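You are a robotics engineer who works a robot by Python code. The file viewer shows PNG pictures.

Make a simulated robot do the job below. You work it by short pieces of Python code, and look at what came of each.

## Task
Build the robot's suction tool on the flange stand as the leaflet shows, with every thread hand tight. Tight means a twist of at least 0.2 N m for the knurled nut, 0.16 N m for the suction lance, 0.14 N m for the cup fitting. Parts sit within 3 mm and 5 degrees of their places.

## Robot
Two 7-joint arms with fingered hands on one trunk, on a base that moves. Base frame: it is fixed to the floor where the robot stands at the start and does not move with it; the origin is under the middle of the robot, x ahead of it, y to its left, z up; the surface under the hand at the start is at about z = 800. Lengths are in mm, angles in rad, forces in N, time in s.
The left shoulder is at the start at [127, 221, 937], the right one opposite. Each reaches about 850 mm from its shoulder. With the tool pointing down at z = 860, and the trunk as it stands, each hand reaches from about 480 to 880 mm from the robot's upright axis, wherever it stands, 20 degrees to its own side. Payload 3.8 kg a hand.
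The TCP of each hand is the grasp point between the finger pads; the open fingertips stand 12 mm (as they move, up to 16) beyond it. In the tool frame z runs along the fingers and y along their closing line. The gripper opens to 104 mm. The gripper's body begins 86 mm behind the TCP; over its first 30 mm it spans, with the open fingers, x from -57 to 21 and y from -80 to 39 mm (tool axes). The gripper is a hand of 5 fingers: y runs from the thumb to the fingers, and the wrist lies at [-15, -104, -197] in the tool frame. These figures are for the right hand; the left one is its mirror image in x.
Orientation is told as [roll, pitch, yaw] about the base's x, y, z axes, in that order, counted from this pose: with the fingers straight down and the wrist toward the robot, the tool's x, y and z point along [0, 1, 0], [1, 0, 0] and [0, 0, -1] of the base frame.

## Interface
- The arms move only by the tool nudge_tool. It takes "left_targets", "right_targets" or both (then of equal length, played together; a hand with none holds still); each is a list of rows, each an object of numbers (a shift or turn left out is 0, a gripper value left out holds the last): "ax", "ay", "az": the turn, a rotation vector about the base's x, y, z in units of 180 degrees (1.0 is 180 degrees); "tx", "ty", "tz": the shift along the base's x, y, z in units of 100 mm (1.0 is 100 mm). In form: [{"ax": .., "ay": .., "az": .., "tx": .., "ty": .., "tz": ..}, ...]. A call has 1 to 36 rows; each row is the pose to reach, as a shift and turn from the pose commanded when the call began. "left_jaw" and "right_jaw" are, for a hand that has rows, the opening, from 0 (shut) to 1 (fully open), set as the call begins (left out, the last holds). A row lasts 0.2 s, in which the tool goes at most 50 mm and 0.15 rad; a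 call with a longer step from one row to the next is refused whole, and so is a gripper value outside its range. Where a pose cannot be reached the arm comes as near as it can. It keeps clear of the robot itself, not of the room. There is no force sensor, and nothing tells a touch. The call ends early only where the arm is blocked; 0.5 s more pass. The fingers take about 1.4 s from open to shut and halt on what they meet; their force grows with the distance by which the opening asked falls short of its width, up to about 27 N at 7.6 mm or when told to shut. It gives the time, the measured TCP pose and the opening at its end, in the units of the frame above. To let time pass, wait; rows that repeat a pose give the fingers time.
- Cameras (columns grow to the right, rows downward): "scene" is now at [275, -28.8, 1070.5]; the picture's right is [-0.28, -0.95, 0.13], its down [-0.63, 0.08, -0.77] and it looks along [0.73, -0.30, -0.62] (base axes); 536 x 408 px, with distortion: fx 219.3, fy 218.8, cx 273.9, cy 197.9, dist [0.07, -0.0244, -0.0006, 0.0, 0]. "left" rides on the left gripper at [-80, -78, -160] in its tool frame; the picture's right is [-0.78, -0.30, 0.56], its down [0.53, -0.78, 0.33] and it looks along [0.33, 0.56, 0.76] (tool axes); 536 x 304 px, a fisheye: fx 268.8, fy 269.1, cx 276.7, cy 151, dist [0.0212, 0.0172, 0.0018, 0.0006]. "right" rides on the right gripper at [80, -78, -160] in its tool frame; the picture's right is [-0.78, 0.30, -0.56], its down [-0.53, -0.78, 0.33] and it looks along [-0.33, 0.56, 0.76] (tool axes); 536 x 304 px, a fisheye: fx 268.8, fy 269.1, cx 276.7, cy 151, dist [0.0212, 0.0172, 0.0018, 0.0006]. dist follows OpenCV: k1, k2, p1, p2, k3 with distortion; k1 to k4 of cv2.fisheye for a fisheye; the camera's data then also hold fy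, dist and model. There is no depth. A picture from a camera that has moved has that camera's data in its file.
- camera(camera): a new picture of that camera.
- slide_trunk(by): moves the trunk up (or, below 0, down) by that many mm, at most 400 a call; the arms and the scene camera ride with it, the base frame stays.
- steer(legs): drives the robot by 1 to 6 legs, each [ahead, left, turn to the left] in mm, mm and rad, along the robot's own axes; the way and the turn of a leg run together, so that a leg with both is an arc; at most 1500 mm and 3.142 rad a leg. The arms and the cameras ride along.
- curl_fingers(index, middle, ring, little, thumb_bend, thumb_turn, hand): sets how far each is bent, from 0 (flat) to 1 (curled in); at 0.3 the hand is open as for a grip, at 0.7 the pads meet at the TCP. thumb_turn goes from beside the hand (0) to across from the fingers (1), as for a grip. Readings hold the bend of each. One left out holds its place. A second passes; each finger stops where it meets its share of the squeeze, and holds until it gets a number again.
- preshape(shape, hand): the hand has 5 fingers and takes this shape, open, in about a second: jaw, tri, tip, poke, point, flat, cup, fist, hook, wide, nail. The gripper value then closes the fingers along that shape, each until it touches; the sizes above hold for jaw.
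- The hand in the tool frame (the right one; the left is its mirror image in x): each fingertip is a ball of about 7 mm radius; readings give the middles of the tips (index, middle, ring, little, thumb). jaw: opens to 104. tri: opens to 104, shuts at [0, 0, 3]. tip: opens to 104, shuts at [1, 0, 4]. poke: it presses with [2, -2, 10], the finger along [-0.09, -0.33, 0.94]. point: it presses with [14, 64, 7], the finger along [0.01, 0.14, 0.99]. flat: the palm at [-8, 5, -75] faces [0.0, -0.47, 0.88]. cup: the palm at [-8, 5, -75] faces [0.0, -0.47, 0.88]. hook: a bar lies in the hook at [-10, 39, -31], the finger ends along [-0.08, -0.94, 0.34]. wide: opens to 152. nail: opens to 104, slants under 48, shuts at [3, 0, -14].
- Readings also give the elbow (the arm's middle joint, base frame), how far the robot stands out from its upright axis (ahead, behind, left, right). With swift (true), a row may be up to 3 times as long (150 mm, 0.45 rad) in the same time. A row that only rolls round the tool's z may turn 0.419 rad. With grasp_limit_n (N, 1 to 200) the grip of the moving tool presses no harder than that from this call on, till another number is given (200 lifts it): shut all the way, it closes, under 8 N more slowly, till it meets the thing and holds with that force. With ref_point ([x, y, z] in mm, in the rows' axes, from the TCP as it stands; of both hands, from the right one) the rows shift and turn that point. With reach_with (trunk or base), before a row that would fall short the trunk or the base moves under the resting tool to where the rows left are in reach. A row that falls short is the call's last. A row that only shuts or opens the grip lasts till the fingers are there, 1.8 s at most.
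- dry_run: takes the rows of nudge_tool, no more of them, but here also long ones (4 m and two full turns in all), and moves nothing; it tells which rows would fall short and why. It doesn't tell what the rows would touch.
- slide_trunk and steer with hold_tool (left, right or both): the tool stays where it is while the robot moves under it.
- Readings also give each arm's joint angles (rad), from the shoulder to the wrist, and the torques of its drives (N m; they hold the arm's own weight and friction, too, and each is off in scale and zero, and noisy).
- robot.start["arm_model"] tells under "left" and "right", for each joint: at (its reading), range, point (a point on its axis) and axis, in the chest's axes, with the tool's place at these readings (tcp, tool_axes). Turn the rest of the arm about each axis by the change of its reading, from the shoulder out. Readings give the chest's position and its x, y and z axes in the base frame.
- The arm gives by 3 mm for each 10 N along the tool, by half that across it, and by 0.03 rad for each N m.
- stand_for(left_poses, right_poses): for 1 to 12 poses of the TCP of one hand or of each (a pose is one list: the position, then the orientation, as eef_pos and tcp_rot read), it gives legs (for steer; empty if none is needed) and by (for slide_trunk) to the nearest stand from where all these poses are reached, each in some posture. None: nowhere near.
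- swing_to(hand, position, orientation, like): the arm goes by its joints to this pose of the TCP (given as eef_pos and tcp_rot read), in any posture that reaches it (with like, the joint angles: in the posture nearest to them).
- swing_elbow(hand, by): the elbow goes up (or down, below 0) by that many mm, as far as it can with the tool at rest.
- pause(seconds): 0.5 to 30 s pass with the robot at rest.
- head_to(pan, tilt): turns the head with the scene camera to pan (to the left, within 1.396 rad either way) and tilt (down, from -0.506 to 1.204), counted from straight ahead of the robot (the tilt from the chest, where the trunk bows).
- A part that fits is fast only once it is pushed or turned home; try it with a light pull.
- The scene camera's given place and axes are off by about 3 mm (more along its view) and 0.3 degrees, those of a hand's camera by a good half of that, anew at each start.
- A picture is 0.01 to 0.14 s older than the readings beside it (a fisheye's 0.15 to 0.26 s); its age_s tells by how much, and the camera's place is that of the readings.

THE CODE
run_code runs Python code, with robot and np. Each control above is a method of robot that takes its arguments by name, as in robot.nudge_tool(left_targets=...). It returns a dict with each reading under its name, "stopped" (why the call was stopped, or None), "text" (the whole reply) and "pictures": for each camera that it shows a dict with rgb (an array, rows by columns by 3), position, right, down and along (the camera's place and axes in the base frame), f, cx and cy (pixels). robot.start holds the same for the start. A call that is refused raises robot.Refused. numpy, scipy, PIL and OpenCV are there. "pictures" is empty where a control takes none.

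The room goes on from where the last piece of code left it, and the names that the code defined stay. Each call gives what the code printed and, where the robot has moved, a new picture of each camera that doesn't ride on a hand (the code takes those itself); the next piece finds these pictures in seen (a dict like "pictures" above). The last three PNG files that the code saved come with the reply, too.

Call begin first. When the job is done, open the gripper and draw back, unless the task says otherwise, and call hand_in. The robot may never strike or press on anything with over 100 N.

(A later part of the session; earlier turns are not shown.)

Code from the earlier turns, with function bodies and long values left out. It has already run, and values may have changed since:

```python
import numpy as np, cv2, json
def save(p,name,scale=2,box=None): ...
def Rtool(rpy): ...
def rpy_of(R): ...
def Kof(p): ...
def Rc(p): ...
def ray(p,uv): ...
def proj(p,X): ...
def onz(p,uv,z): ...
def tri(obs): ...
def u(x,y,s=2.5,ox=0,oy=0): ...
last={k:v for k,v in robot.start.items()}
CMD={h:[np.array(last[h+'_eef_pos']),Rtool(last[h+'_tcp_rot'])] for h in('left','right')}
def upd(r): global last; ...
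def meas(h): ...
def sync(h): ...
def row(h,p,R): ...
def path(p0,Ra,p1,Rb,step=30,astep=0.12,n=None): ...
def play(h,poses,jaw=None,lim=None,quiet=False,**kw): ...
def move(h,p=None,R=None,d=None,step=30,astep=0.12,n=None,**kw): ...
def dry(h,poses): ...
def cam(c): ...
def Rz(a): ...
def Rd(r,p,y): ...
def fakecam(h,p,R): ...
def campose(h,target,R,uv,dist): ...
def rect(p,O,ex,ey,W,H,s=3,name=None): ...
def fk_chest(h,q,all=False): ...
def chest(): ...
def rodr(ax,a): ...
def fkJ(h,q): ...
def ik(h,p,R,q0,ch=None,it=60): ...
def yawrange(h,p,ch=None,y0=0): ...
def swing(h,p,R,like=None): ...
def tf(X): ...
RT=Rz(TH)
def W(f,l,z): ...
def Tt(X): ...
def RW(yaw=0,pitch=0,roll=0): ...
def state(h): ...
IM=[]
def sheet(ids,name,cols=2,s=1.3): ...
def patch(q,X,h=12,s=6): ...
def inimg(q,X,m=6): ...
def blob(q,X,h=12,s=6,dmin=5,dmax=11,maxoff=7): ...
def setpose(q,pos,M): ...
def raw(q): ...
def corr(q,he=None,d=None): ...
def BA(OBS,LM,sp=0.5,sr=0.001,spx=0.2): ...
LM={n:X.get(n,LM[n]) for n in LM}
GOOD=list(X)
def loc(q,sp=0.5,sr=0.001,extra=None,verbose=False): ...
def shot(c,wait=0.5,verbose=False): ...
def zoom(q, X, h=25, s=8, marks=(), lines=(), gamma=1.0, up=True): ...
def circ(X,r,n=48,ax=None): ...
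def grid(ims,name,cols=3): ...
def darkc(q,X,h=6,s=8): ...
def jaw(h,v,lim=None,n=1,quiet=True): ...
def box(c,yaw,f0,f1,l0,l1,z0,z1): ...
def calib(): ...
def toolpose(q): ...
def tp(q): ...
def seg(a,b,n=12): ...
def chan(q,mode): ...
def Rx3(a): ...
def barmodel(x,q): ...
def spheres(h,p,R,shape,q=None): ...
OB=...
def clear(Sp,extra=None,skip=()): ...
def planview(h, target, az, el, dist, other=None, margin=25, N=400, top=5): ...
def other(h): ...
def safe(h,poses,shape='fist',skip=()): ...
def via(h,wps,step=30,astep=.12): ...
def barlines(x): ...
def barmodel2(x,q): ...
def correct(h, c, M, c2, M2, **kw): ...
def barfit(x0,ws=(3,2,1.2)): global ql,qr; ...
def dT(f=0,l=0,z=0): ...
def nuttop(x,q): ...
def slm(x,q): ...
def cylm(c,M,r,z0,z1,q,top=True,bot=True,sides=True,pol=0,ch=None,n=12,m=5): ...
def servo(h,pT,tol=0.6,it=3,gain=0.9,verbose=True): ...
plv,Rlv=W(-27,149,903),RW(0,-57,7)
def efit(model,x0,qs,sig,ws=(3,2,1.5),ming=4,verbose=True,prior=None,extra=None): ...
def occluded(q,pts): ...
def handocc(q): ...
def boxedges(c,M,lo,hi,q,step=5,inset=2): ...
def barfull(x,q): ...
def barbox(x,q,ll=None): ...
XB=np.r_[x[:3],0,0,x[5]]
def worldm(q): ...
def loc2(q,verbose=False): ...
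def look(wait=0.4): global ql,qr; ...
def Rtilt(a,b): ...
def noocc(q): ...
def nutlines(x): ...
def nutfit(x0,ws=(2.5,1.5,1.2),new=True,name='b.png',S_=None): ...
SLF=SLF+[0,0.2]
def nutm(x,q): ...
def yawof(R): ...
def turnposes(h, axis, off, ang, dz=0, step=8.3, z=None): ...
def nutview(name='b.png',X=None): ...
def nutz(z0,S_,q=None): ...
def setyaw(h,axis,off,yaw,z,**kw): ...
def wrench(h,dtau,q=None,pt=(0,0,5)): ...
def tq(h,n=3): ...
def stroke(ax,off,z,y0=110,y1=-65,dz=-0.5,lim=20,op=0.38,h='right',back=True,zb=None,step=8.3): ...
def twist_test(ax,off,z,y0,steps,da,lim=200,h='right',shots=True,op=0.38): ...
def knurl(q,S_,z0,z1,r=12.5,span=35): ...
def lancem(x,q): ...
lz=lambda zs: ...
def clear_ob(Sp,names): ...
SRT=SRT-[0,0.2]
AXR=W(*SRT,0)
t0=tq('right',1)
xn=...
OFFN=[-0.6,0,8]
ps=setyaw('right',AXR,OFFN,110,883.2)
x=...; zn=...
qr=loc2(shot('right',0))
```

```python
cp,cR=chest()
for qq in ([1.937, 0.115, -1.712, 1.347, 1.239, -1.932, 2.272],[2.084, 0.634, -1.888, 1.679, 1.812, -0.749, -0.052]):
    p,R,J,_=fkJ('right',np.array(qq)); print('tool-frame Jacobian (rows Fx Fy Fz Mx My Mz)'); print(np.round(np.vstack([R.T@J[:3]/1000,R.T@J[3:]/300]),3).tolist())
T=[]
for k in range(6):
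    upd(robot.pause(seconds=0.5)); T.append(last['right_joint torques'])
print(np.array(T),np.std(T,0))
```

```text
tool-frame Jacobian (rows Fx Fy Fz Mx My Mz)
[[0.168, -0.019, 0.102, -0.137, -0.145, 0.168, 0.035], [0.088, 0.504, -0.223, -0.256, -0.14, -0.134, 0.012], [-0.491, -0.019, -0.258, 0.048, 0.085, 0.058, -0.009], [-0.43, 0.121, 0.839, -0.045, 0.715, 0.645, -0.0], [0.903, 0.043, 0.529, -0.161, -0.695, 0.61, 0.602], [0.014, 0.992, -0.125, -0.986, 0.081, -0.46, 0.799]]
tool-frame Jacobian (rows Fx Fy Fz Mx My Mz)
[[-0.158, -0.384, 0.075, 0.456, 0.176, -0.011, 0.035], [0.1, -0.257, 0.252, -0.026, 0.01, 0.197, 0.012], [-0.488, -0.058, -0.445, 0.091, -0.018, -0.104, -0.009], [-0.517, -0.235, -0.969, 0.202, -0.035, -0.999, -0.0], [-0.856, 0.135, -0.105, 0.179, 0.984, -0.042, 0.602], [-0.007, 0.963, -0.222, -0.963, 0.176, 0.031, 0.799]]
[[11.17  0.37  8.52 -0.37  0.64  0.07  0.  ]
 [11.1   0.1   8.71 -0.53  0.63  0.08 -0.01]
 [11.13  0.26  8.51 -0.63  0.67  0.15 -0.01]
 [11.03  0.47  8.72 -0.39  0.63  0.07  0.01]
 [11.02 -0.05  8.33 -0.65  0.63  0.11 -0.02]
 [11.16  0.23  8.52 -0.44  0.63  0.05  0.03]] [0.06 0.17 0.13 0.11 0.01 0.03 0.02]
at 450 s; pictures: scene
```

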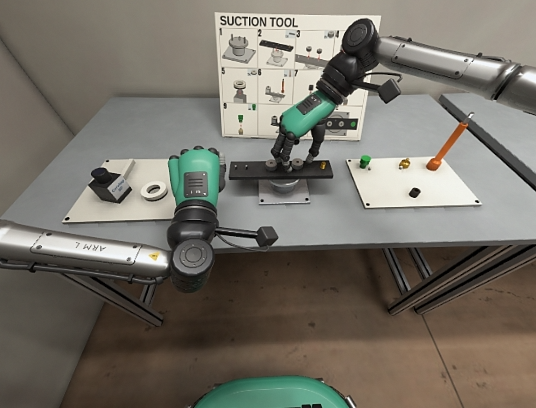

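```python
def wrench(h,dtau,q=None,zc=4):
    # returns force in the table frame, force in the tool frame, and clockwise twist about the tool axis
    q=np.array(last[h+'_joint angles'] if q is None else q); cp,cR=chest(); p,R,J,_=fkJ(h,q)
    Jv=R.T@J[:3]/1000; Jw=R.T@J[3:]/300; Jv=Jv+np.cross(Jw.T,[0,0,zc/1000]).T
    A=np.vstack([Jv,Jw[2:]]).T; dtau=np.array(dtau); sd=np.array([.5,.5,.4,.4,.15,.15,.02])+.08*abs(dtau)*np.r_[np.ones(6),0]
    w=np.linalg.lstsq(A/sd[:,None],dtau/sd,rcond=None)[0]
    return np.r_[RT.T@cR@R@w[:3],w[:3],w[3]]
def tq(h,n=3):
    T=[last[h+'_joint torques']]
    for k in range(n-1): upd(robot.pause(seconds=0.5)); T.append(last[h+'_joint torques'])
    return np.mean(T,0)
def tighten(ax,off,z,y0,das,lim=200,h='right',stop=0.42,maxthumb=4.8,shots=True,S_=None):
    play(h,setyaw(h,ax,off,y0+3,z),quiet=True); play(h,turnposes(h,ax,off,-3),quiet=True)
    t0=tq(h,3); jaw(h,0,lim=lim,n=3); out=[]; a=0
    for da in [0]+list(das):
        if da: play(h,turnposes(h,ax,off,-da,step=5),quiet=True); a+=da
        t=tq(h,2); F=np.array(last[h+'_fingertips'])[[0,1,4]]; w=wrench(h,t-t0)
        print(a,'j7 %.2f'%(t-t0)[6],'Ftool',w[3:6],'twist %.2f'%w[6],'tips',F.ravel())
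        if shots: out.append(shot('left' if h=='right' else 'right',0))
        if abs(F[2,0])>maxthumb or w[6]>stop: break
    return out
for k in range(3):
    stroke(AXR,OFFN,max(zn+13.5,881.2))
    ql=loc2(shot('left')); x=nutz(zn-.4,SRT); dz_=zn-x[1]; zn=x[1]; print(k,x,dz_)
    if dz_<.3: break
qs=tighten(AXR,OFFN,881,110,[15,15,15,10,10,10,10,10,10,10,10,10,10,10])
```

```text
end: right T[ -0.75 -28.91 881.8 ] rpy [  0.4  -0.1 -64.7] err [-1.86  0.01  0.69] rot [ 0.12 -0.39  0.28] w 16.3 t 456.7 
  tips [  9.   15.    3.7  -8.8  16.4   3.7  -0.6 -17.    3.6] -> [  9.8  12.3   4.6 -10.1  13.6   2.8  -0.8 -17.7   3.4]
  dtau [ 0.49  0.99 -1.28 -2.08 -0.7  -0.25  0.2 ] wrench [ 3.43 -2.54 -0.25  2.01  3.76  0.26  0.1 ]
0 [-29.23 867.64   0.23] 0.5031510667862449
  end: right T[  0.12 -28.65 880.2 ] rpy [  0.2  -0.3 -65.1] err [-0.99  0.26 -0.44] rot [-0.22 -0.35 -0.12] w 17.9 t 470.7 
  tips [  9.4  16.2   3.7  -8.9  16.    4.6   0.1 -16.9   2. ] -> [  9.5  13.7   3.4  -9.3  14.2   3.3  -0.8 -18.    1.9]
  dtau [-0.14  0.92 -1.29 -0.35 -0.23 -0.14  0.01] wrench [ 1.31 -2.   -1.28  0.34  2.37  1.29 -0.02]
1 [-30.44 867.18  -0.28] 0.451978785256415
  end: right T[  1.48 -27.76 880.4 ] rpy [  0.3  -0.2 -64.9] err [ 0.37  1.15 -0.3 ] rot [-0.06 -0.41  0.11] w 20.1 t 485.3 
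  tips [  9.2  16.4   4.7  -9.2  17.    3.3   0.9 -17.6   2. ] -> [  7.1  14.9   3.1  -8.9  14.3   2.9  -1.  -18.3   2.4]
  dtau [ 0.5   1.86 -1.63 -1.64 -0.79 -0.45  0.07] wrench [ 3.22 -3.96 -0.2   1.23  4.95  0.22 -0.04]
2 [-29.15 866.72   1.12] 0.46612977613415296
0 j7 -0.13 Ftool [-2.14 -1.35  0.04] twist -0.04 tips [  8.8  14.    4.  -11.4  13.3   4.3   0.6 -16.9   3.1]
15 j7 -0.18 Ftool [-4.08 -0.26  0.76] twist -0.02 tips [  8.8  14.    4.  -11.4  13.3   4.3  -0.2 -17.5   1.5]
30 j7 -0.13 Ftool [-3.72 -0.24 -0.06] twist 0.01 tips [  8.8  11.8   3.6  -7.6  15.5   3.4  -4.6 -17.    1.5]
45 j7 -0.06 Ftool [-3.27  1.05  2.42] twist 0.09 tips [  9.1  13.2   3.5  -7.2  14.9   3.3  -1.4 -17.6   2.3]
55 j7 0.03 Ftool [-1.58  0.97  1.51] twist 0.11 tips [  8.2  14.1   3.9  -6.9  14.5   3.    3.2 -18.5   2.3]
65 j7 -0.07 Ftool [-3.38  4.8   3.97] twist 0.04 tips [  8.6  13.7   4.3  -8.8  13.6   3.4   0.4 -17.5   2.4]
75 j7 -0.10 Ftool [-3.12  6.42  5.7 ] twist -0.01 tips [  9.2  14.1   4.   -7.2  14.4   2.    0.4 -17.5   2.4]
85 j7 -0.05 Ftool [-1.79  6.49  6.13] twist -0.01 tips [  9.3  14.    3.6  -7.3  13.8   4.1   0.3 -18.    2.5]
95 j7 -0.12 Ftool [-1.53  8.57  6.6 ] twist -0.13 tips [ 11.3  12.4   3.5  -7.4  14.4   2.7   1.5 -18.3   2. ]
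105 j7 0.01 Ftool [0.25 9.08 4.2 ] twist -0.09 tips [  9.4  13.4   3.6  -7.9  13.8   3.8   1.  -17.8   1.8]
115 j7 -0.07 Ftool [-0.64  8.81  6.43] twist -0.12 tips [ 11.2  12.9   4.2  -9.3  13.4   3.6   1.1 -17.8   2.2]
125 j7 -0.02 Ftool [-0.11 10.33  4.88] twist -0.12 tips [  7.2  14.4   3.9  -9.3  13.4   3.6   1.1 -17.8   2.2]
135 j7 -0.01 Ftool [0.09 9.96 6.41] twist -0.09 tips [  7.2  14.4   3.9  -8.9  14.4   3.7  -1.7 -18.1   1.9]
145 j7 0.00 Ftool [-0.3   9.62  4.83] twist -0.07 tips [  7.2  14.4   3.9  -8.9  14.4   3.7  -1.7 -18.1   1.9]
155 j7 -0.03 Ftool [0.14 9.3  3.96] twist -0.14 tips [  9.5  12.6   3.  -10.7  13.    2.4  -3.2 -17.8   1.8]
at 517 s; pictures: scene
```

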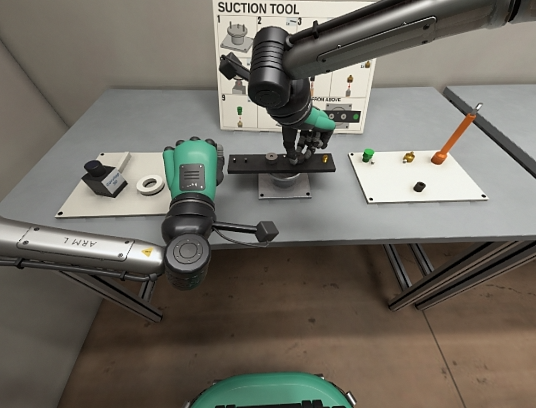

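```python
print(last['chest position'],last['trunk travel left (down, up)'],state('left'))
t1=tq('right',2); jaw('right',0.38,n=2); t2=tq('right',2); print(wrench('right',t1-t2))
play('right',setyaw('right',AXR,OFFN,85,881),quiet=True); ql=loc2(shot('left')); print(nutz(866.3,SRT),last['chest position'])
qs=tighten(AXR,OFFN,881,85,[5]*9)
def phases(qs,S_,z0,z1,K=36,r=12.5):
    out=[]
    for q in qs:
        q=loc2(q); A,v=knurl(q,S_,z0,z1,r); F=np.sum(v*np.hanning(len(v))*np.exp(-1j*K*np.radians(A))); out.append((round(np.degrees(np.angle(F))/K,1),round(abs(F))))
    print([(float(a),b) for a,b in out])
phases(qs,SRT,872,879)
grid([zoom(q,W(*SRT,874),(27,16),8,gamma=.7) for q in qs],'a.png',3)
```

```text
[240.7, 70.2, 1065.1] [-144.0, 312.0] left T[-28.19 148.9  903.1 ] rpy [  6.7 -57.1   0.3] err [-1.19 -0.1   0.1 ] rot [-0.16 -0.07  0.01] w 0.0 t 516.7
[ 0.3  -1.76  0.73 -1.03  1.46 -0.74  0.03]
[-29.86 866.43   0.03] [238.5, 71.4, 1068.6]
0 j7 -0.06 Ftool [ 0.07 -1.01 -0.3 ] twist -0.06 tips [  9.4  13.9   4.6  -9.4  15.5   3.7   0.8 -16.9   2. ]
5 j7 -0.04 Ftool [ 0.19 -1.92 -0.49] twist -0.03 tips [  9.7  13.8   3.7  -7.   14.4   3.7  -0.1 -17.7   1.8]
10 j7 -0.03 Ftool [-1.67 -0.22  1.41] twist 0.06 tips [ 10.6  13.5   4.1  -7.   14.4   3.7  -0.8 -17.6   1.9]
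15 j7 0.06 Ftool [-2.02  0.67  0.59] twist 0.17 tips [  8.3  14.6   5.1 -10.4  12.5   3.5   0.5 -16.2   3.2]
20 j7 0.10 Ftool [-1.31 -0.75  0.7 ] twist 0.21 tips [  8.3  14.6   5.1  -8.6  14.4   3.8   0.5 -16.2   3.2]
25 j7 0.07 Ftool [-2.97  0.07  2.41] twist 0.25 tips [  8.3  14.6   5.1  -8.6  14.4   3.8   0.2 -15.9   1.9]
30 j7 0.05 Ftool [-4.01  0.81  1.99] twist 0.26 tips [  8.3  14.6   5.1  -8.6  14.4   3.8   0.2 -15.9   1.9]
35 j7 -0.02 Ftool [-5.03  3.05  2.75] twist 0.19 tips [  8.3  14.6   5.1  -8.1  14.9   3.5  -0.4 -17.7   2. ]
40 j7 0.06 Ftool [-4.5   3.63  4.4 ] twist 0.29 tips [  8.3  14.6   5.1  -8.1  14.9   3.5  -0.4 -17.7   2. ]
45 j7 0.10 Ftool [-4.68  4.75  4.8 ] twist 0.33 tips [  8.4  14.1   4.1  -6.8  14.    3.6  -0.2 -16.4   3.6]
[(-4.1, 199), (-4.3, 194), (-1.3, 187), (4.9, 182), (0.4, 161), (4.1, 119), (-2.3, 103), (0.7, 93), (-4.8, 61), (3.0, 55)]
at 538 s; pictures: scene, a.png
```

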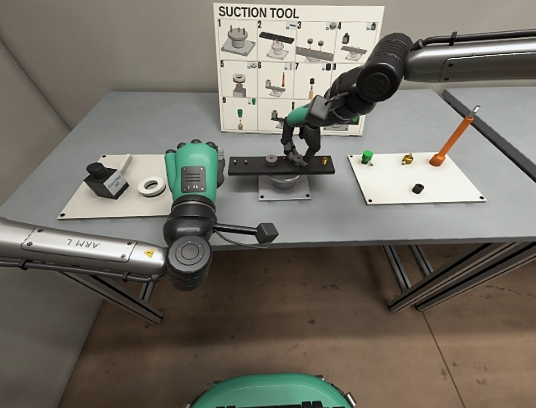

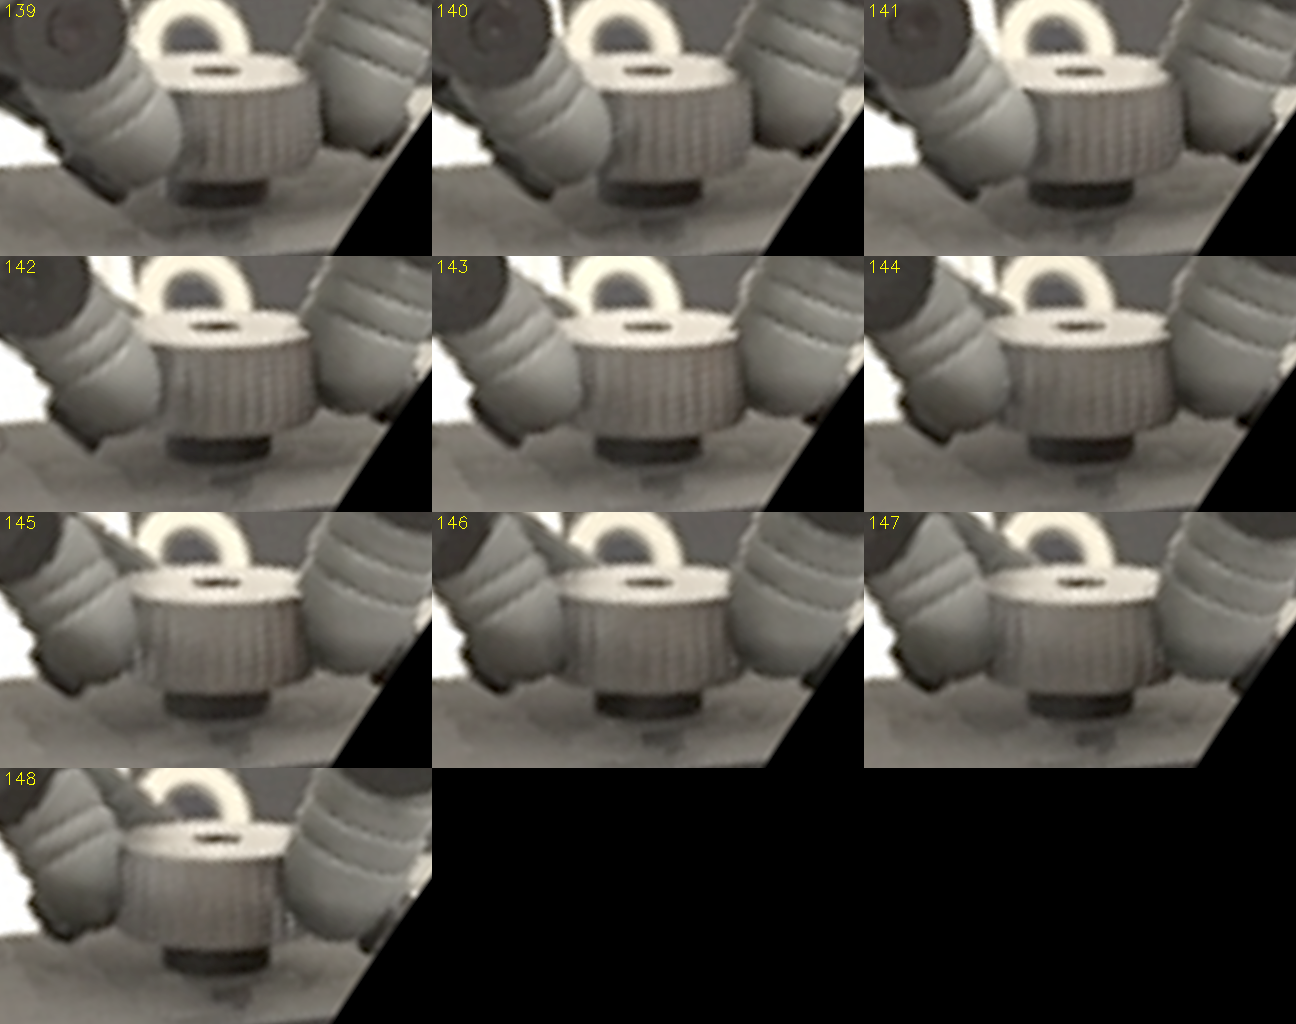

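```python
def release_twist(h='right',op=0.38):
    t1=tq(h,3); F=np.array(last[h+'_fingertips'])[[0,1,4]]; jaw(h,op,n=2); upd(robot.pause(seconds=0.5)); t2=tq(h,3); w=wrench(h,t1-t2)
    print('release: j7 %.2f'%(t1-t2)[6],'Ftool',w[3:6],'twist %.2f'%w[6],'tips',F.ravel()); return w[6]
release_twist()
for k in range(2):
    qs=tighten(AXR,OFFN,881,85,[4]*7,stop=.6,maxthumb=3.8); release_twist(); phases(qs,SRT,872,879)
```

```text
release: j7 0.08 Ftool [-2.74 -0.19  0.75] twist 0.24 tips [  8.4  14.1   4.1  -6.8  14.    3.6  -0.2 -16.4   3.6]
0 j7 -0.06 Ftool [-0.15 -1.34 -0.51] twist -0.05 tips [  8.3  16.3   3.6  -9.9  14.9   4.    1.4 -16.    2.2]
4 j7 -0.07 Ftool [-0.49 -1.   -0.2 ] twist -0.05 tips [  9.   15.5   4.3  -9.9  14.9   4.    0.6 -16.3   2.2]
8 j7 -0.08 Ftool [-1.95 -1.7   0.32] twist 0.02 tips [  8.9  14.3   3.4  -9.9  14.9   4.   -0.6 -16.4   2.6]
12 j7 -0.01 Ftool [-2.43 -1.36 -0.26] twist 0.13 tips [  9.9  14.2   3.6  -7.8  15.9   3.4  -0.9 -15.8   1.6]
16 j7 0.01 Ftool [-2.23 -1.65 -0.34] twist 0.14 tips [  9.9  14.2   3.6  -7.2  15.6   3.7  -2.2 -16.2   2.3]
20 j7 0.07 Ftool [-3.89 -0.38  0.04] twist 0.28 tips [  7.7  14.5   3.9 -11.6  15.3   3.5   0.2 -15.7   2.1]
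24 j7 0.15 Ftool [-3.47 -0.13  0.34] twist 0.35 tips [  7.7  14.5   3.9  -8.   15.5   3.9   2.4 -16.5   1.5]
28 j7 0.10 Ftool [-3.9   0.98  2.71] twist 0.33 tips [  7.7  14.5   3.9  -6.8  14.9   4.    0.7 -17.5   2.2]
release: j7 0.13 Ftool [-1.95 -1.31  0.81] twist 0.29 tips [  7.7  14.5   3.9  -6.8  14.9   4.    0.7 -17.5   2.2]
[(-0.1, 129), (-0.1, 149), (0.0, 176), (4.4, 139), (0.5, 181), (-2.1, 173), (1.0, 145), (1.9, 92)]
0 j7 0.01 Ftool [ 0.35  1.03 -0.59] twist -0.03 tips [  9.   14.9   3.7  -7.6  16.3   4.   -0.8 -15.6   3.1]
4 j7 0.06 Ftool [-0.19  0.46 -0.94] twist 0.07 tips [  8.9  15.9   4.  -10.7  15.6   2.5  -0.8 -15.7   1.7]
8 j7 0.27 Ftool [ 2.91 -0.18 -1.87] twist 0.17 tips [  7.9  17.6   3.8  -7.3  14.4   3.4  -0.3 -16.1   3.3]
12 j7 0.29 Ftool [ 2.92  0.06 -1.81] twist 0.21 tips [  8.4  15.5   4.1  -7.3  14.4   3.4  -0.3 -16.1   3.3]
16 j7 0.24 Ftool [ 2.89  0.31 -0.54] twist 0.15 tips [  8.8  15.3   4.6  -7.3  14.4   3.4   2.5 -15.8   3. ]
20 j7 0.27 Ftool [ 1.36  0.53 -0.93] twist 0.25 tips [ 10.3  15.    4.4  -7.6  15.8   4.5   1.1 -16.    2.8]
24 j7 0.18 Ftool [-1.18  0.14 -1.07] twist 0.26 tips [  9.4  14.9   4.4  -8.5  16.2   4.3  -0.1 -15.9   2.6]
28 j7 0.21 Ftool [-2.73  2.67 -0.66] twist 0.34 tips [  9.   14.4   4.3  -8.5  16.2   4.3  -0.8 -16.5   2.8]
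release: j7 0.23 Ftool [-1.26  0.45 -3.3 ] twist 0.30 tips [ 10.   13.6   4.4  -8.5  15.    3.4  -0.5 -16.1   3.5]
[(0.3, 122), (0.7, 139), (0.7, 163), (1.4, 170), (0.9, 167), (0.8, 163), (1.2, 150), (5.0, 102)]
at 579 s; pictures: scene
```

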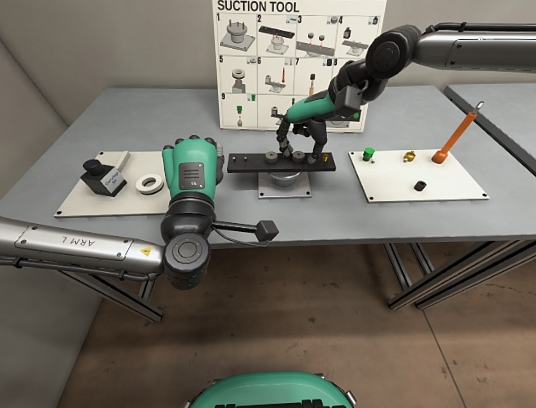

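```python
for off in ([-0.8,-1.5,8],[-0.8,-1.0,8]):
    qs=tighten(AXR,off,880.6,90,[4]*9,stop=.6,maxthumb=4.3); release_twist(); phases(qs,SRT,872,879); print(last['chest position'])
```

```text
0 j7 0.02 Ftool [-0.14  1.09 -0.31] twist 0.01 tips [ 10.5  14.5   4.3  -9.3  14.9   3.   -0.4 -17.2   3.1]
4 j7 0.02 Ftool [-1.97  0.1  -1.42] twist 0.10 tips [  8.2  14.    4.7  -8.8  14.8   4.5  -0.7 -16.7   2.7]
8 j7 0.05 Ftool [-3.05  0.53 -1.02] twist 0.18 tips [  7.7  14.2   3.3  -8.6  15.9   4.4  -2.8 -16.8   1.5]
12 j7 0.05 Ftool [-4.53  0.76 -0.74] twist 0.25 tips [  8.1  12.9   4.8 -10.5  15.7   4.   -2.7 -16.7   3.4]
16 j7 -0.01 Ftool [-5.21 -2.66 -1.45] twist 0.25 tips [  5.9   7.5   3.2 -11.4  11.5   1.9  13.3   4.7  -5.1]
release: j7 -0.26 Ftool [-5.33 -9.7  -1.22] twist 0.06 tips [ 9.9  6.1  4.1 -6.4  8.2  3.9 14.6  4.1 -2.3]
[(1.8, 116), (1.0, 221), (2.4, 189), (3.5, 173), (-4.7, 128)]
[239.4, 71.9, 1068.7]
0 j7 -0.04 Ftool [-0.36 -0.74 -1.06] twist -0.03 tips [  9.5  14.2   3.5  -9.3  15.8   3.9  -0.4 -17.1   2.2]
4 j7 -0.02 Ftool [-1.36 -0.31 -1.94] twist 0.02 tips [  9.9  13.2   4.7  -9.3  15.8   3.9  -0.4 -15.9   3.2]
8 j7 0.01 Ftool [-2.86 -1.99 -3.25] twist 0.14 tips [  7.7  14.    4.7  -9.6  16.1   3.4  -1.9 -16.5   1.8]
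12 j7 0.05 Ftool [-4.21 -0.49 -2.83] twist 0.24 tips [  7.7  14.    4.7  -9.6  16.1   3.4  -3.2 -16.1   1.8]
16 j7 0.15 Ftool [-4.05  0.62 -1.73] twist 0.35 tips [  7.7  14.    4.7  -9.6  16.1   3.4  -2.8 -16.4   1.9]
20 j7 0.15 Ftool [-3.8   1.06 -2.19] twist 0.33 tips [  7.7  14.    4.7  -9.6  16.1   3.4  -2.  -16.9   1.8]
24 j7 -0.04 Ftool [-5.93 -3.91 -1.29] twist 0.27 tips [  8.1  10.1   2.4 -10.4  10.4   3.1  14.1   5.7  -5.9]
release: j7 -0.27 Ftool [ -5.53 -10.8   -0.93] twist 0.08 tips [ 5.4  8.9  4.3 -8.6  8.6  4.5 13.2  7.2 -4.1]
[(1.6, 92), (2.7, 217), (3.1, 205), (3.8, 196), (-1.5, 170), (2.1, 180), (-3.5, 43)]
[239.4, 70.7, 1065.3]
at 608 s; pictures: scene
```

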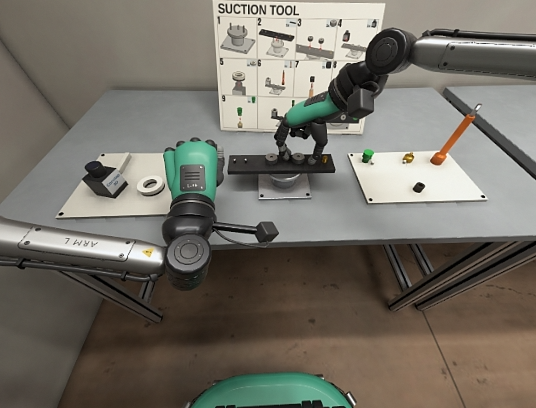

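```python
move('right',d=[0,0,50],step=12,quiet=True)
move('right',W(-10,-120,950),RW(20),quiet=True)
for k in range(2):
    ql=loc2(shot('left')); print(nutz(866.3,SLF),nutz(866.3,SRT))
qr=loc2(shot('right',0))
STUDS={}
x=efit(barbox,XB,[ql,qr],[1,1,1,.2,.2,1],ws=(2,1.2))
grid([zoom(ql,W(0,0,868),(60,25),11,gamma=.7)],'a.png',1)
```

```text
[ 28.07 866.25  -0.09] [-30.24 866.31  -0.24]
[ 28.07 866.26  -0.2 ] [-30.16 866.3   -0.2 ]
fit [ -0.47  -1.36 865.3   -0.02   0.01  -0.65] sd [0.04 0.07 0.04 0.04 0.06 0.04] n 244 med px 0.07
at 613 s; pictures: scene, a.png
```

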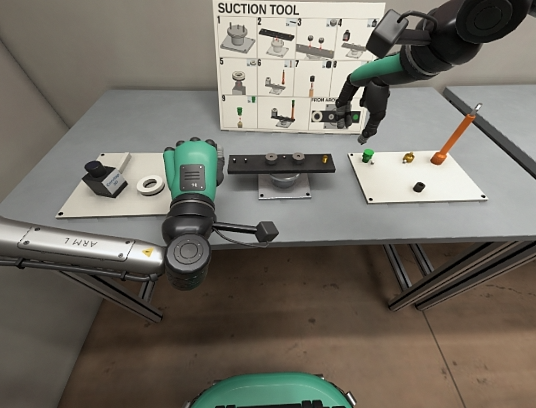

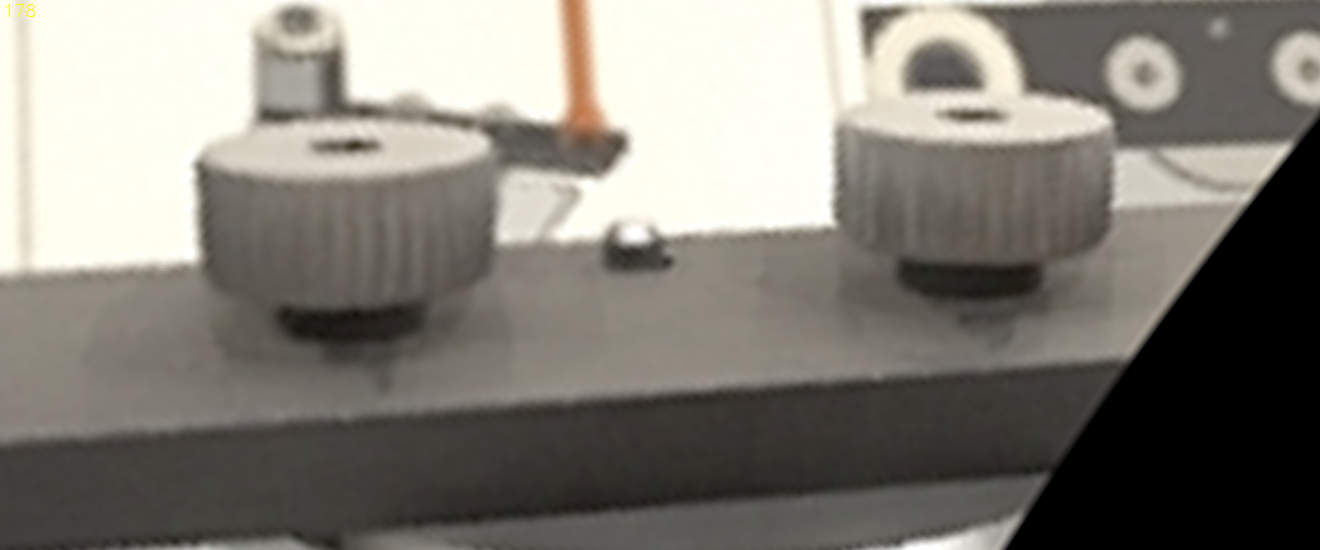

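```python
MB=Rx3(XB[3:]); CB=W(*XB[:3])
def B(f,l,z): return CB+MB@np.array([f,l,z],float)
def pinm(x,q):
    out=[]
    for l in(x[1]-x[2]/2,x[1]+x[2]/2): out+=cylm(B(x[0],l,0),MB,x[3],0,x[4],q,top=False,m=4)
    return out
XP=efit(pinm,[0,97.5,24,3,7],[noocc(IM[i]) for i in(53,55,57,52,54,56,177)],[1,2,2,.5,.01],ws=(2.5,1.5,1.2))
def bsm(x,q): return cylm(B(x[0],x[1],0),MB,x[2],1,x[3],q,bot=False,ch=(1,0,-1),m=6)
XS=efit(bsm,[0,-87,4.8,15],[noocc(IM[i]) for i in(41,42,43,46,47)],[1,2,1,2],ws=(2.5,1.5,1.2))
a=zoom(ql,W(*SLF,868),(20,15),16,gamma=.6,lines=[circ(W(*SLF,865.3),6.6)])
b=zoom(IM[177],B(0,97.5,4),(20,15),16,gamma=.6,lines=[m[0] for m in pinm(XP,IM[177])]+[circ(B(0,XP[1]+12,9),2)])
c=zoom(IM[52],B(0,97.5,4),(20,15),16,gamma=.6,lines=[m[0] for m in pinm(XP,IM[52])])
d=zoom(IM[42],B(0,-87,7),(20,15),16,gamma=.6,lines=[m[0] for m in bsm(XS,IM[42])])
grid([a,b,c,d],'a.png',2); print(Tt(B(XP[0],XP[1],0)),Tt(B(XS[0],XS[1],0)))
```

```text
fit [ 0.11 97.18 23.9   2.69  7.  ] sd [0.06 0.04 0.07 0.03 0.01] n 264 med px 0.21
fit [ -0.17 -87.01   4.39  13.8 ] sd [0.08 0.06 0.05 0.14] n 110 med px 0.29
[  0.78  95.76 865.3 ] [ -1.65 -88.42 865.3 ]
at 613 s; pictures: a.png
```

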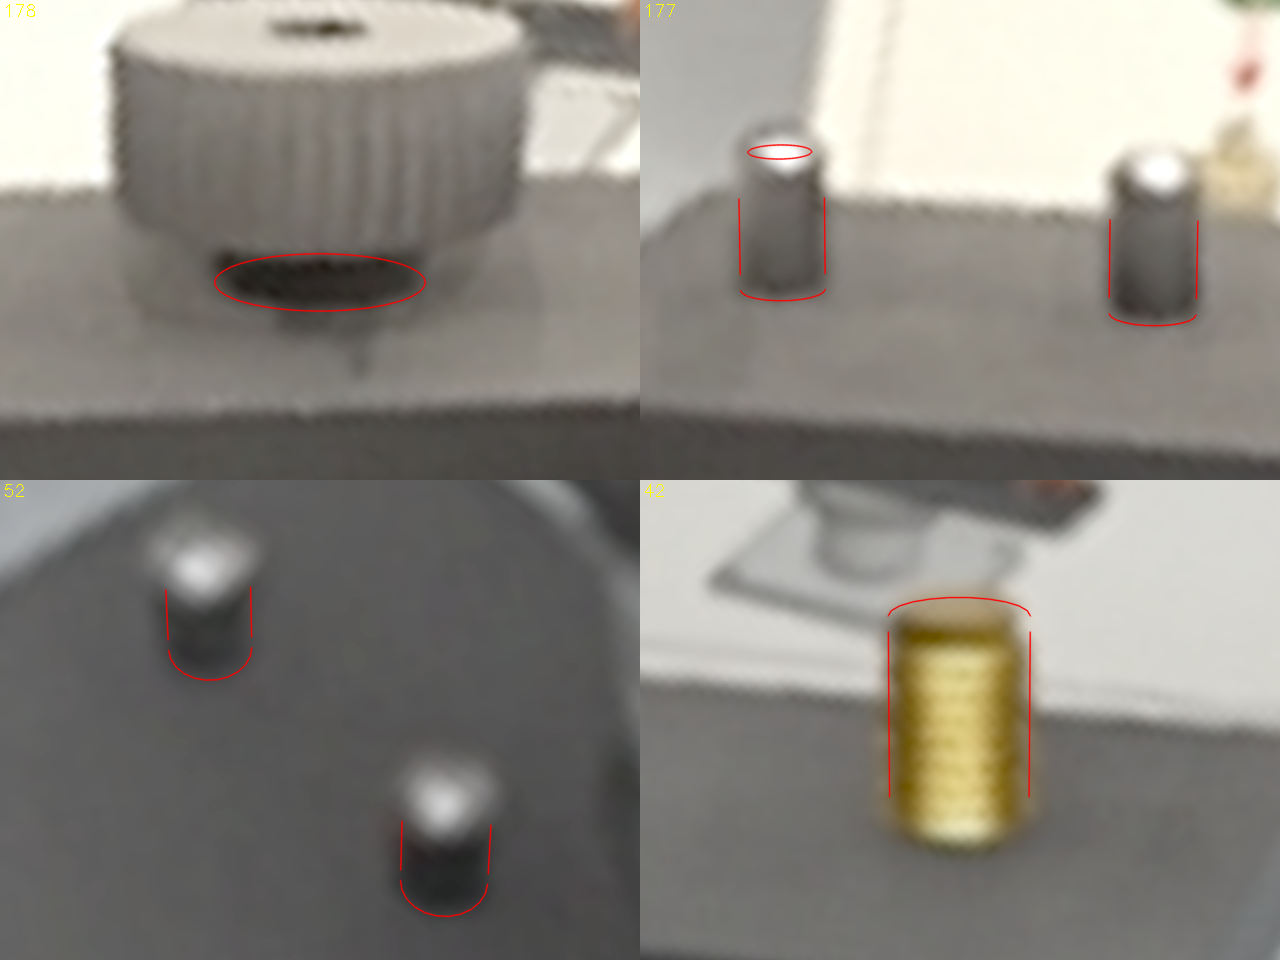

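```python
OB['bar']+=[(W(0,l,874),15) for l in(-30,28)]
ps=via('left',[(W(-30,170,950),Rlv),(W(-30,220,990),RW(0,-30,4)),(W(-10,420,960),RW(0))]); c=safe('left',ps)
play('left',ps); ids=[]
for f,l,z,y in[(-10,430,930,0),(40,410,930,-50),(-70,420,930,50),(0,320,900,0)]:
    ps=via('left',[(W(f,l,z),RW(y))])
    if safe('left',ps)<15: continue
    play('left',ps,quiet=True); q=shot('left',verbose=True); ids.append(q['id'])
sheet(ids,'a.png')
```

```text
clear [54, 77, 93, 109, 126, 142, 134, 117, 102, 90, 83, 80, 83] ikerr 3 q [ 2.14  1.41 -1.62  1.86  1.4  -1.23  0.49]
left T[-11.83 421.09 958.2 ] rpy [-0.2  0.1  0. ] err [-1.83  1.09 -1.8 ] rot [-0.23  0.06  0.03] w 0.0 t 616.0
clear [70, 58] ikerr 0 q [ 1.98  1.45 -1.55  1.87  1.36 -1.15  0.47]
loc ['lBR'] [-1.02 -0.42  0.02] [-0.03  0.05 -0.05] res 0.06
clear [58, 58, 59, 60, 62, 64, 66, 68] ikerr 0 q [ 1.9   1.15 -1.48  1.31  1.99 -1.24 -0.75]
loc ['lFR', 'lBR'] [-0.54 -0.09 -0.46] [ 0.02  0.04 -0.03] res 0.1
clear [65, 62, 59, 57, 55, 53, 53, 52, 53, 53, 54, 56, 58, 60, 63] ikerr 0 q [ 2.    1.39 -1.56  2.13  1.05 -1.72  1.53]
clear [54, 45, 38, 32, 28, 26, 26, 28] ikerr 0 q [ 1.86  1.24 -1.52  1.98  1.16 -1.18  0.83]
loc ['lFR', 'lBR'] [-0.26  0.22 -0.48] [ 0.02  0.03 -0.01] res 0.03
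at 626 s; pictures: scene, a.png
```

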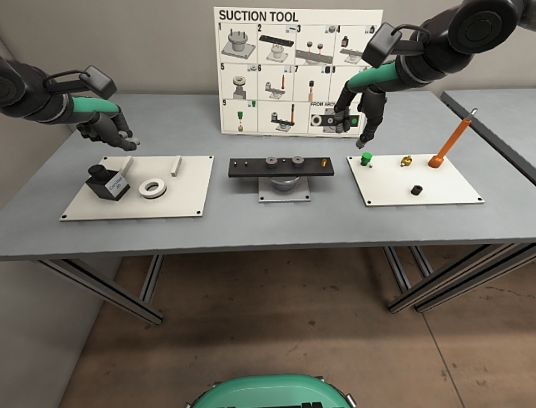

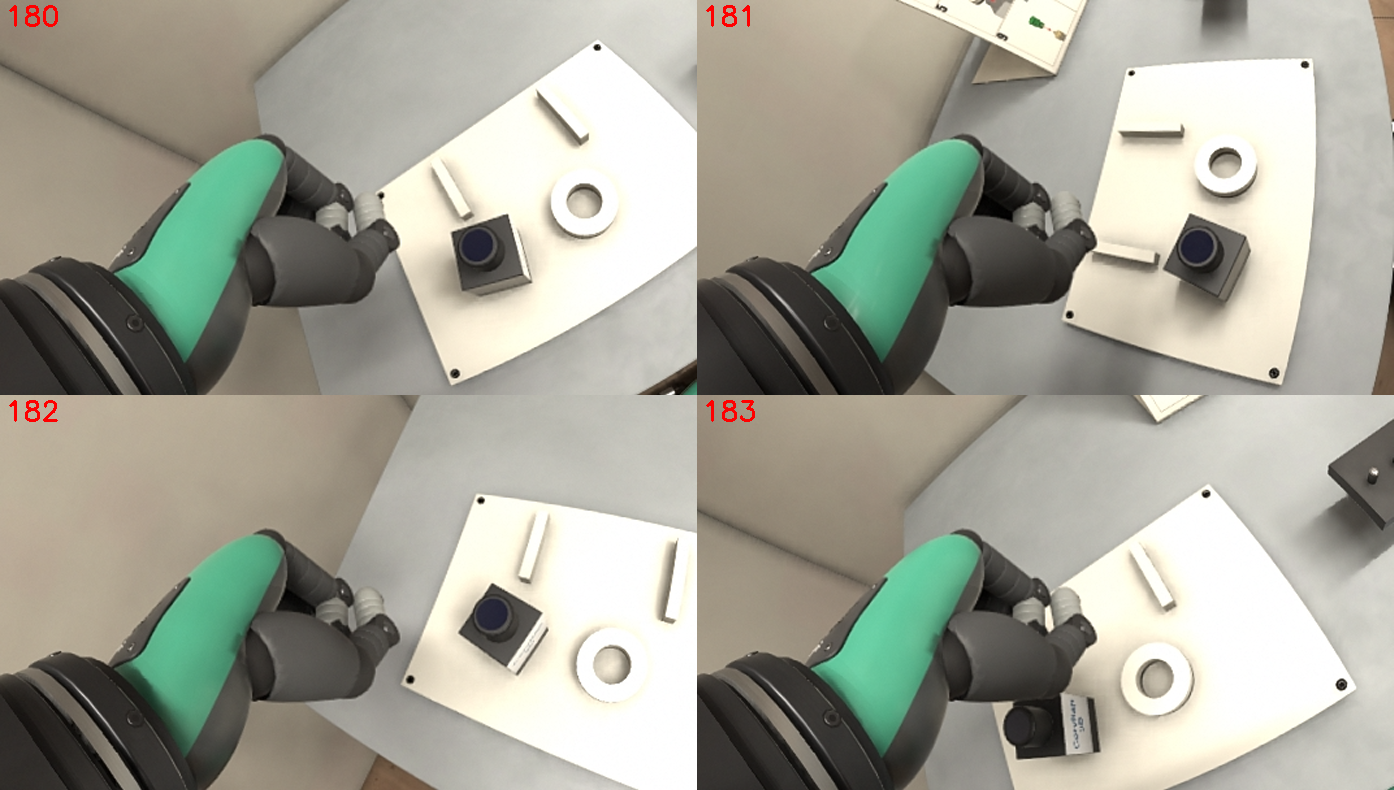

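```python
for n,o in {'lFL':[(180,u(455,373,1.3)),(181,u(1274-697,373,1.3)),(182,u(410,680-395,1.3))],'lBL':[(181,u(1069-697,315,1.3)),(182,u(481,500-395,1.3))]}.items():
    X_,e=tri([(IM[i],uv) for i,uv in o]); X_[2]=809.1
    X_=np.mean([onz(IM[i],blob(IM[i],X_)[0],809.1) for i,uv in o if i!=182 or n=='lFL'],0); LM[n]=X_; GOOD.append(n); print(n,Tt(X_))
for i in ids: IM[i]=loc(IM[i],verbose=True); IM[i]['occ']=handocc(IM[i])
cs={'a':[(180,u(452,230,1.3)),(181,u(1163-697,270,1.3)),(182,u(494,584-395,1.3))],'b':[(180,u(508,215,1.3)),(181,u(1191-697,214,1.3)),(182,u(543,615-395,1.3))],'d':[(180,u(462,292,1.3)),(181,u(1221-697,299,1.3)),(182,u(459,630-395,1.3))],'lens':[(180,u(476,246,1.3)),(181,u(1195-697,246,1.3)),(182,u(491,613-395,1.3)),(183,u(1020-697,723-395,1.3))],'ring':[(180,u(584,201,1.3)),(181,u(1225-697,164,1.3)),(182,u(610,663-395,1.3))]}
for n,o in cs.items():
    X_,e=tri([(IM[i],uv) for i,uv in o]); print(n,Tt(X_),e)
```

```text
lFL [-83.01 451.46 809.1 ]
lBL [101.03 451.37 809.1 ]
loc ['lBR', 'lFL', 'lBL'] [-0.69 -0.1   0.08] [-0.04  0.09 -0.09] res 0.13
loc ['lFR', 'lBR', 'lFL', 'lBL'] [-0.33 -0.   -0.46] [ 0.01  0.06 -0.06] res 0.11
loc ['lFL', 'lBL'] [-0.32 -0.18 -0.24] [-0.01  0.05 -0.03] res 0.07
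loc ['lFR', 'lBR'] [-0.26  0.22 -0.48] [ 0.02  0.03 -0.01] res 0.03
a [  9.35 395.33 852.01] [1.24, 0.58, 0.84]
b [ -3.56 353.26 854.03] [0.57, 0.29, 0.66]
d [-34.33 407.69 853.07] [0.36, 2.23, 2.3]
lens [-17.34 380.39 876.57] [1.26, 1.47, 1.45, 1.31]
ring [-15.5  298.26 820.83] [0.73, 0.27, 0.62]
at 626 s; pictures: none, as the robot has not moved
```

```python
# camera frame: -x is the label side; yaw 0 means the label faces the robot
CD=[22.5,22.5,45,13.7,65]
def camm(x,q,ref=None):
    a,b,hh,rl,hl=x[6:] if len(x)>6 else CD
    c=W(*x[:3]); M=Rx3(x[3:6]); xr=CREF
    base=boxedges(np.zeros(3),np.eye(3),[-1,-1,0],[1,1,1],{'position':(Rx3(xr[3:6]).T@(q['position']-W(*xr[:3])))/np.array(CD[:3])},step=.15,inset=.1)
    out=[(c+(p_*[a,b,hh])@M.T,0,None) for p_,_,_ in base]
    return out+cylm(c,M,rl,hh+3,hl,q,bot=False,n=14,m=4)+([(c+circ([0,0,hl],rl-2.3,24)@M.T,0,(-1,-1,2))] if 0 else [])
CREF=np.array([-18,380.3,808.3,0,0,73.])
XC=efit(camm,[*CREF,22.3,22.3,45,13.7,66],[IM[i] for i in(180,181,182,183)]+[dict(IM[i],occ=handocc(IM[i])) for i in(0,5)],[2,2,1,.02,.02,3,1,1,2,1,3],ws=(3,2,1.2))
CD=list(XC[6:]); XC=XC[:6]
def ringm(x,q): 
    c=W(x[0],x[1],0); return [(circ(c+[0,0,x[2]],x[3],40),0,None),(circ(c+[0,0,x[2]],x[4],30),0,None)]
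XR=efit(ringm,[-15.5,298.3,821.5,26,14.5],[IM[i] for i in(180,181,182,183)]+[noocc(IM[i]) for i in(15,)],[2,2,2,2,2],ws=(2.5,1.5,1.2))
grid([zoom(IM[i],W(-18,380,840),42,4,gamma=.6,lines=[m[0] for m in camm(XC,IM[i])]) for i in(180,181,182,183)]+[zoom(IM[i],W(*XR[:3]),42,4,gamma=1.5,lines=[m[0] for m in ringm(XR,IM[i])]+[circ(W(XR[0],XR[1],808.3),XR[3])]) for i in(180,181,15,7)],'a.png',4)
```

```text
fit [-18.74 380.04 807.56  -0.01   0.    75.67  21.89  21.98  49.47  11.98  73.88] sd [0.04 0.04 0.21 0.03 0.02 0.09 0.03 0.03 0.22 0.07 0.41] n 483 med px 0.19
fit [-15.44 297.32 821.72  26.46  14.1 ] sd [0.04 0.04 0.13 0.04 0.03] n 284 med px 0.18
at 626 s; pictures: a.png
```

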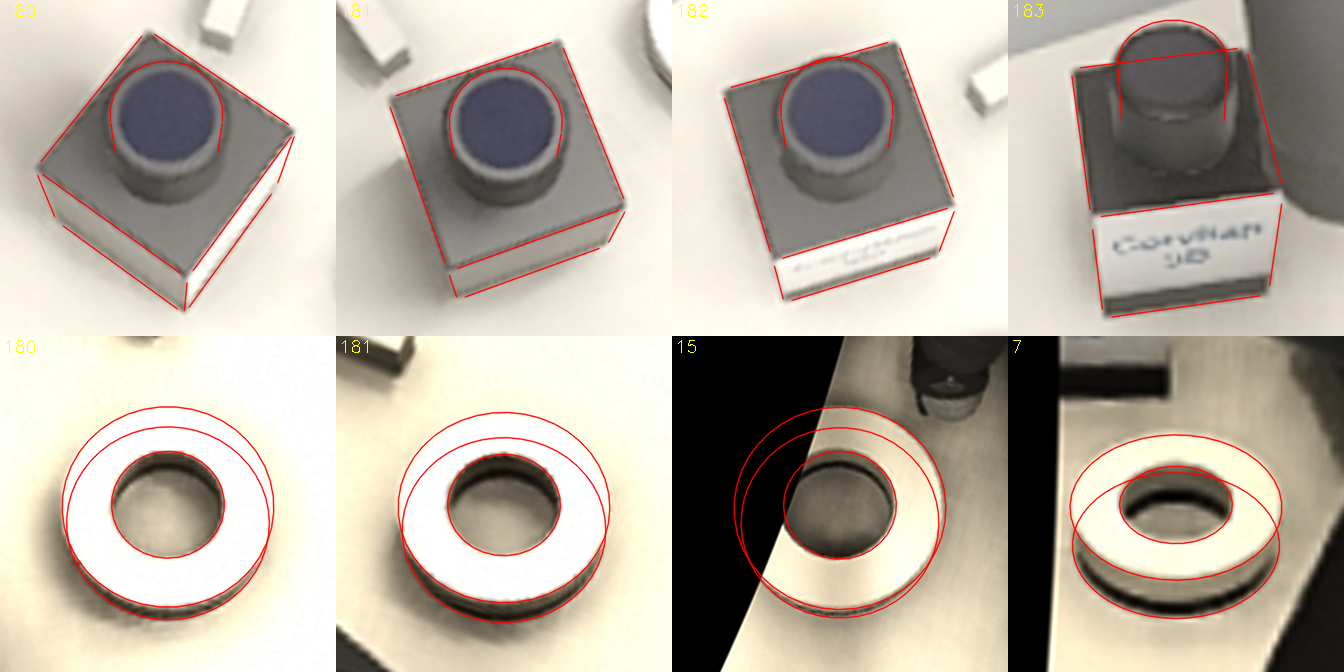

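```python
def lensm(x,q):
    c=W(x[0],x[1],0); return [(circ(c+[0,0,x[2]],x[3],24),0,(-1,-1,2))]+cylm(c,RT,x[4],857,870,q,top=False,m=4)
XLn=efit(lensm,[-18.5,380,876.5,11,13.5],[noocc(IM[i]) for i in(180,181,182,183,0)],[2,2,3,1,1],ws=(2,1.5,1.2))
CD[2]=857.05-808.1; CD[3]=XLn[4]; CD[4]=XLn[2]-808.1; XC[2]=808.1
move('left',W(-10,350,940),RW(30),quiet=True)
upd(robot.preshape(shape='tri',hand='left'))
Rg=RW(XC[5]); pg=W(XC[0],XC[1],845)
move('left',pg+[0,0,70],Rg,jaw=0.66,quiet=True); move('left',pg+[0,0,30],step=15,quiet=True); q=servo('left',pg+[0,0,28],tol=.9,it=1)
move('left',d=[0,0,-28],step=8,quiet=True); q=servo('left',pg,tol=.8,it=2); save(q,'a.png',2)
jaw('left',0,lim=22,n=3); print(state('left'),last['left_fingertips'])
q=shot('left',verbose=True); q['occ']=handocc(q); CREF=XC.copy(); x=efit(camm,XC,[q],[2,2,.2,.2,.2,3],ws=(2,1.2))
grid([zoom(q,W(-18,380,845),55,7,gamma=.6,lines=[m[0] for m in camm(x,q)])],'b.png',1)
```

```text
fit [-18.69 379.92 879.86  10.33  13.74] sd [0.05 0.04 0.19 0.04 0.05] n 194 med px 0.19
cam-pose 185 T[-19.57 378.81 874.68] rpy [-0.03 -0.37 75.38] nlm 1 left [ 0.83  1.23 -1.68]
cam-pose 188 T[-18.22 380.6  845.3 ] rpy [-0.05 -0.4  75.47] nlm 1 left [-0.52 -0.56 -0.3 ]
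left T[-16.39 380.52 845.3 ] rpy [-0.2 -0.4 75.4] err [-0.72 -0.81  1.28] rot [ 0.35 -0.27 -0.3 ] w 34.9 t 639.0 [[-8.0, 25.3, 4.0], [10.1, 24.6, 4.5], [25.0, -7.6, -62.8], [35.9, -6.9, -67.8], [-0.1, -28.0, 3.0]]
loc ['lBL'] [-0.47 -0.8  -0.93] [-0.05  0.04 -0.  ] res 0.05
fit [-19.22 379.79 808.07  -0.1    0.02  76.13] sd [0.09 0.12 0.18 0.1  0.12 0.2 ] n 65 med px 0.18
at 639 s; pictures: scene, a.png, b.png
```

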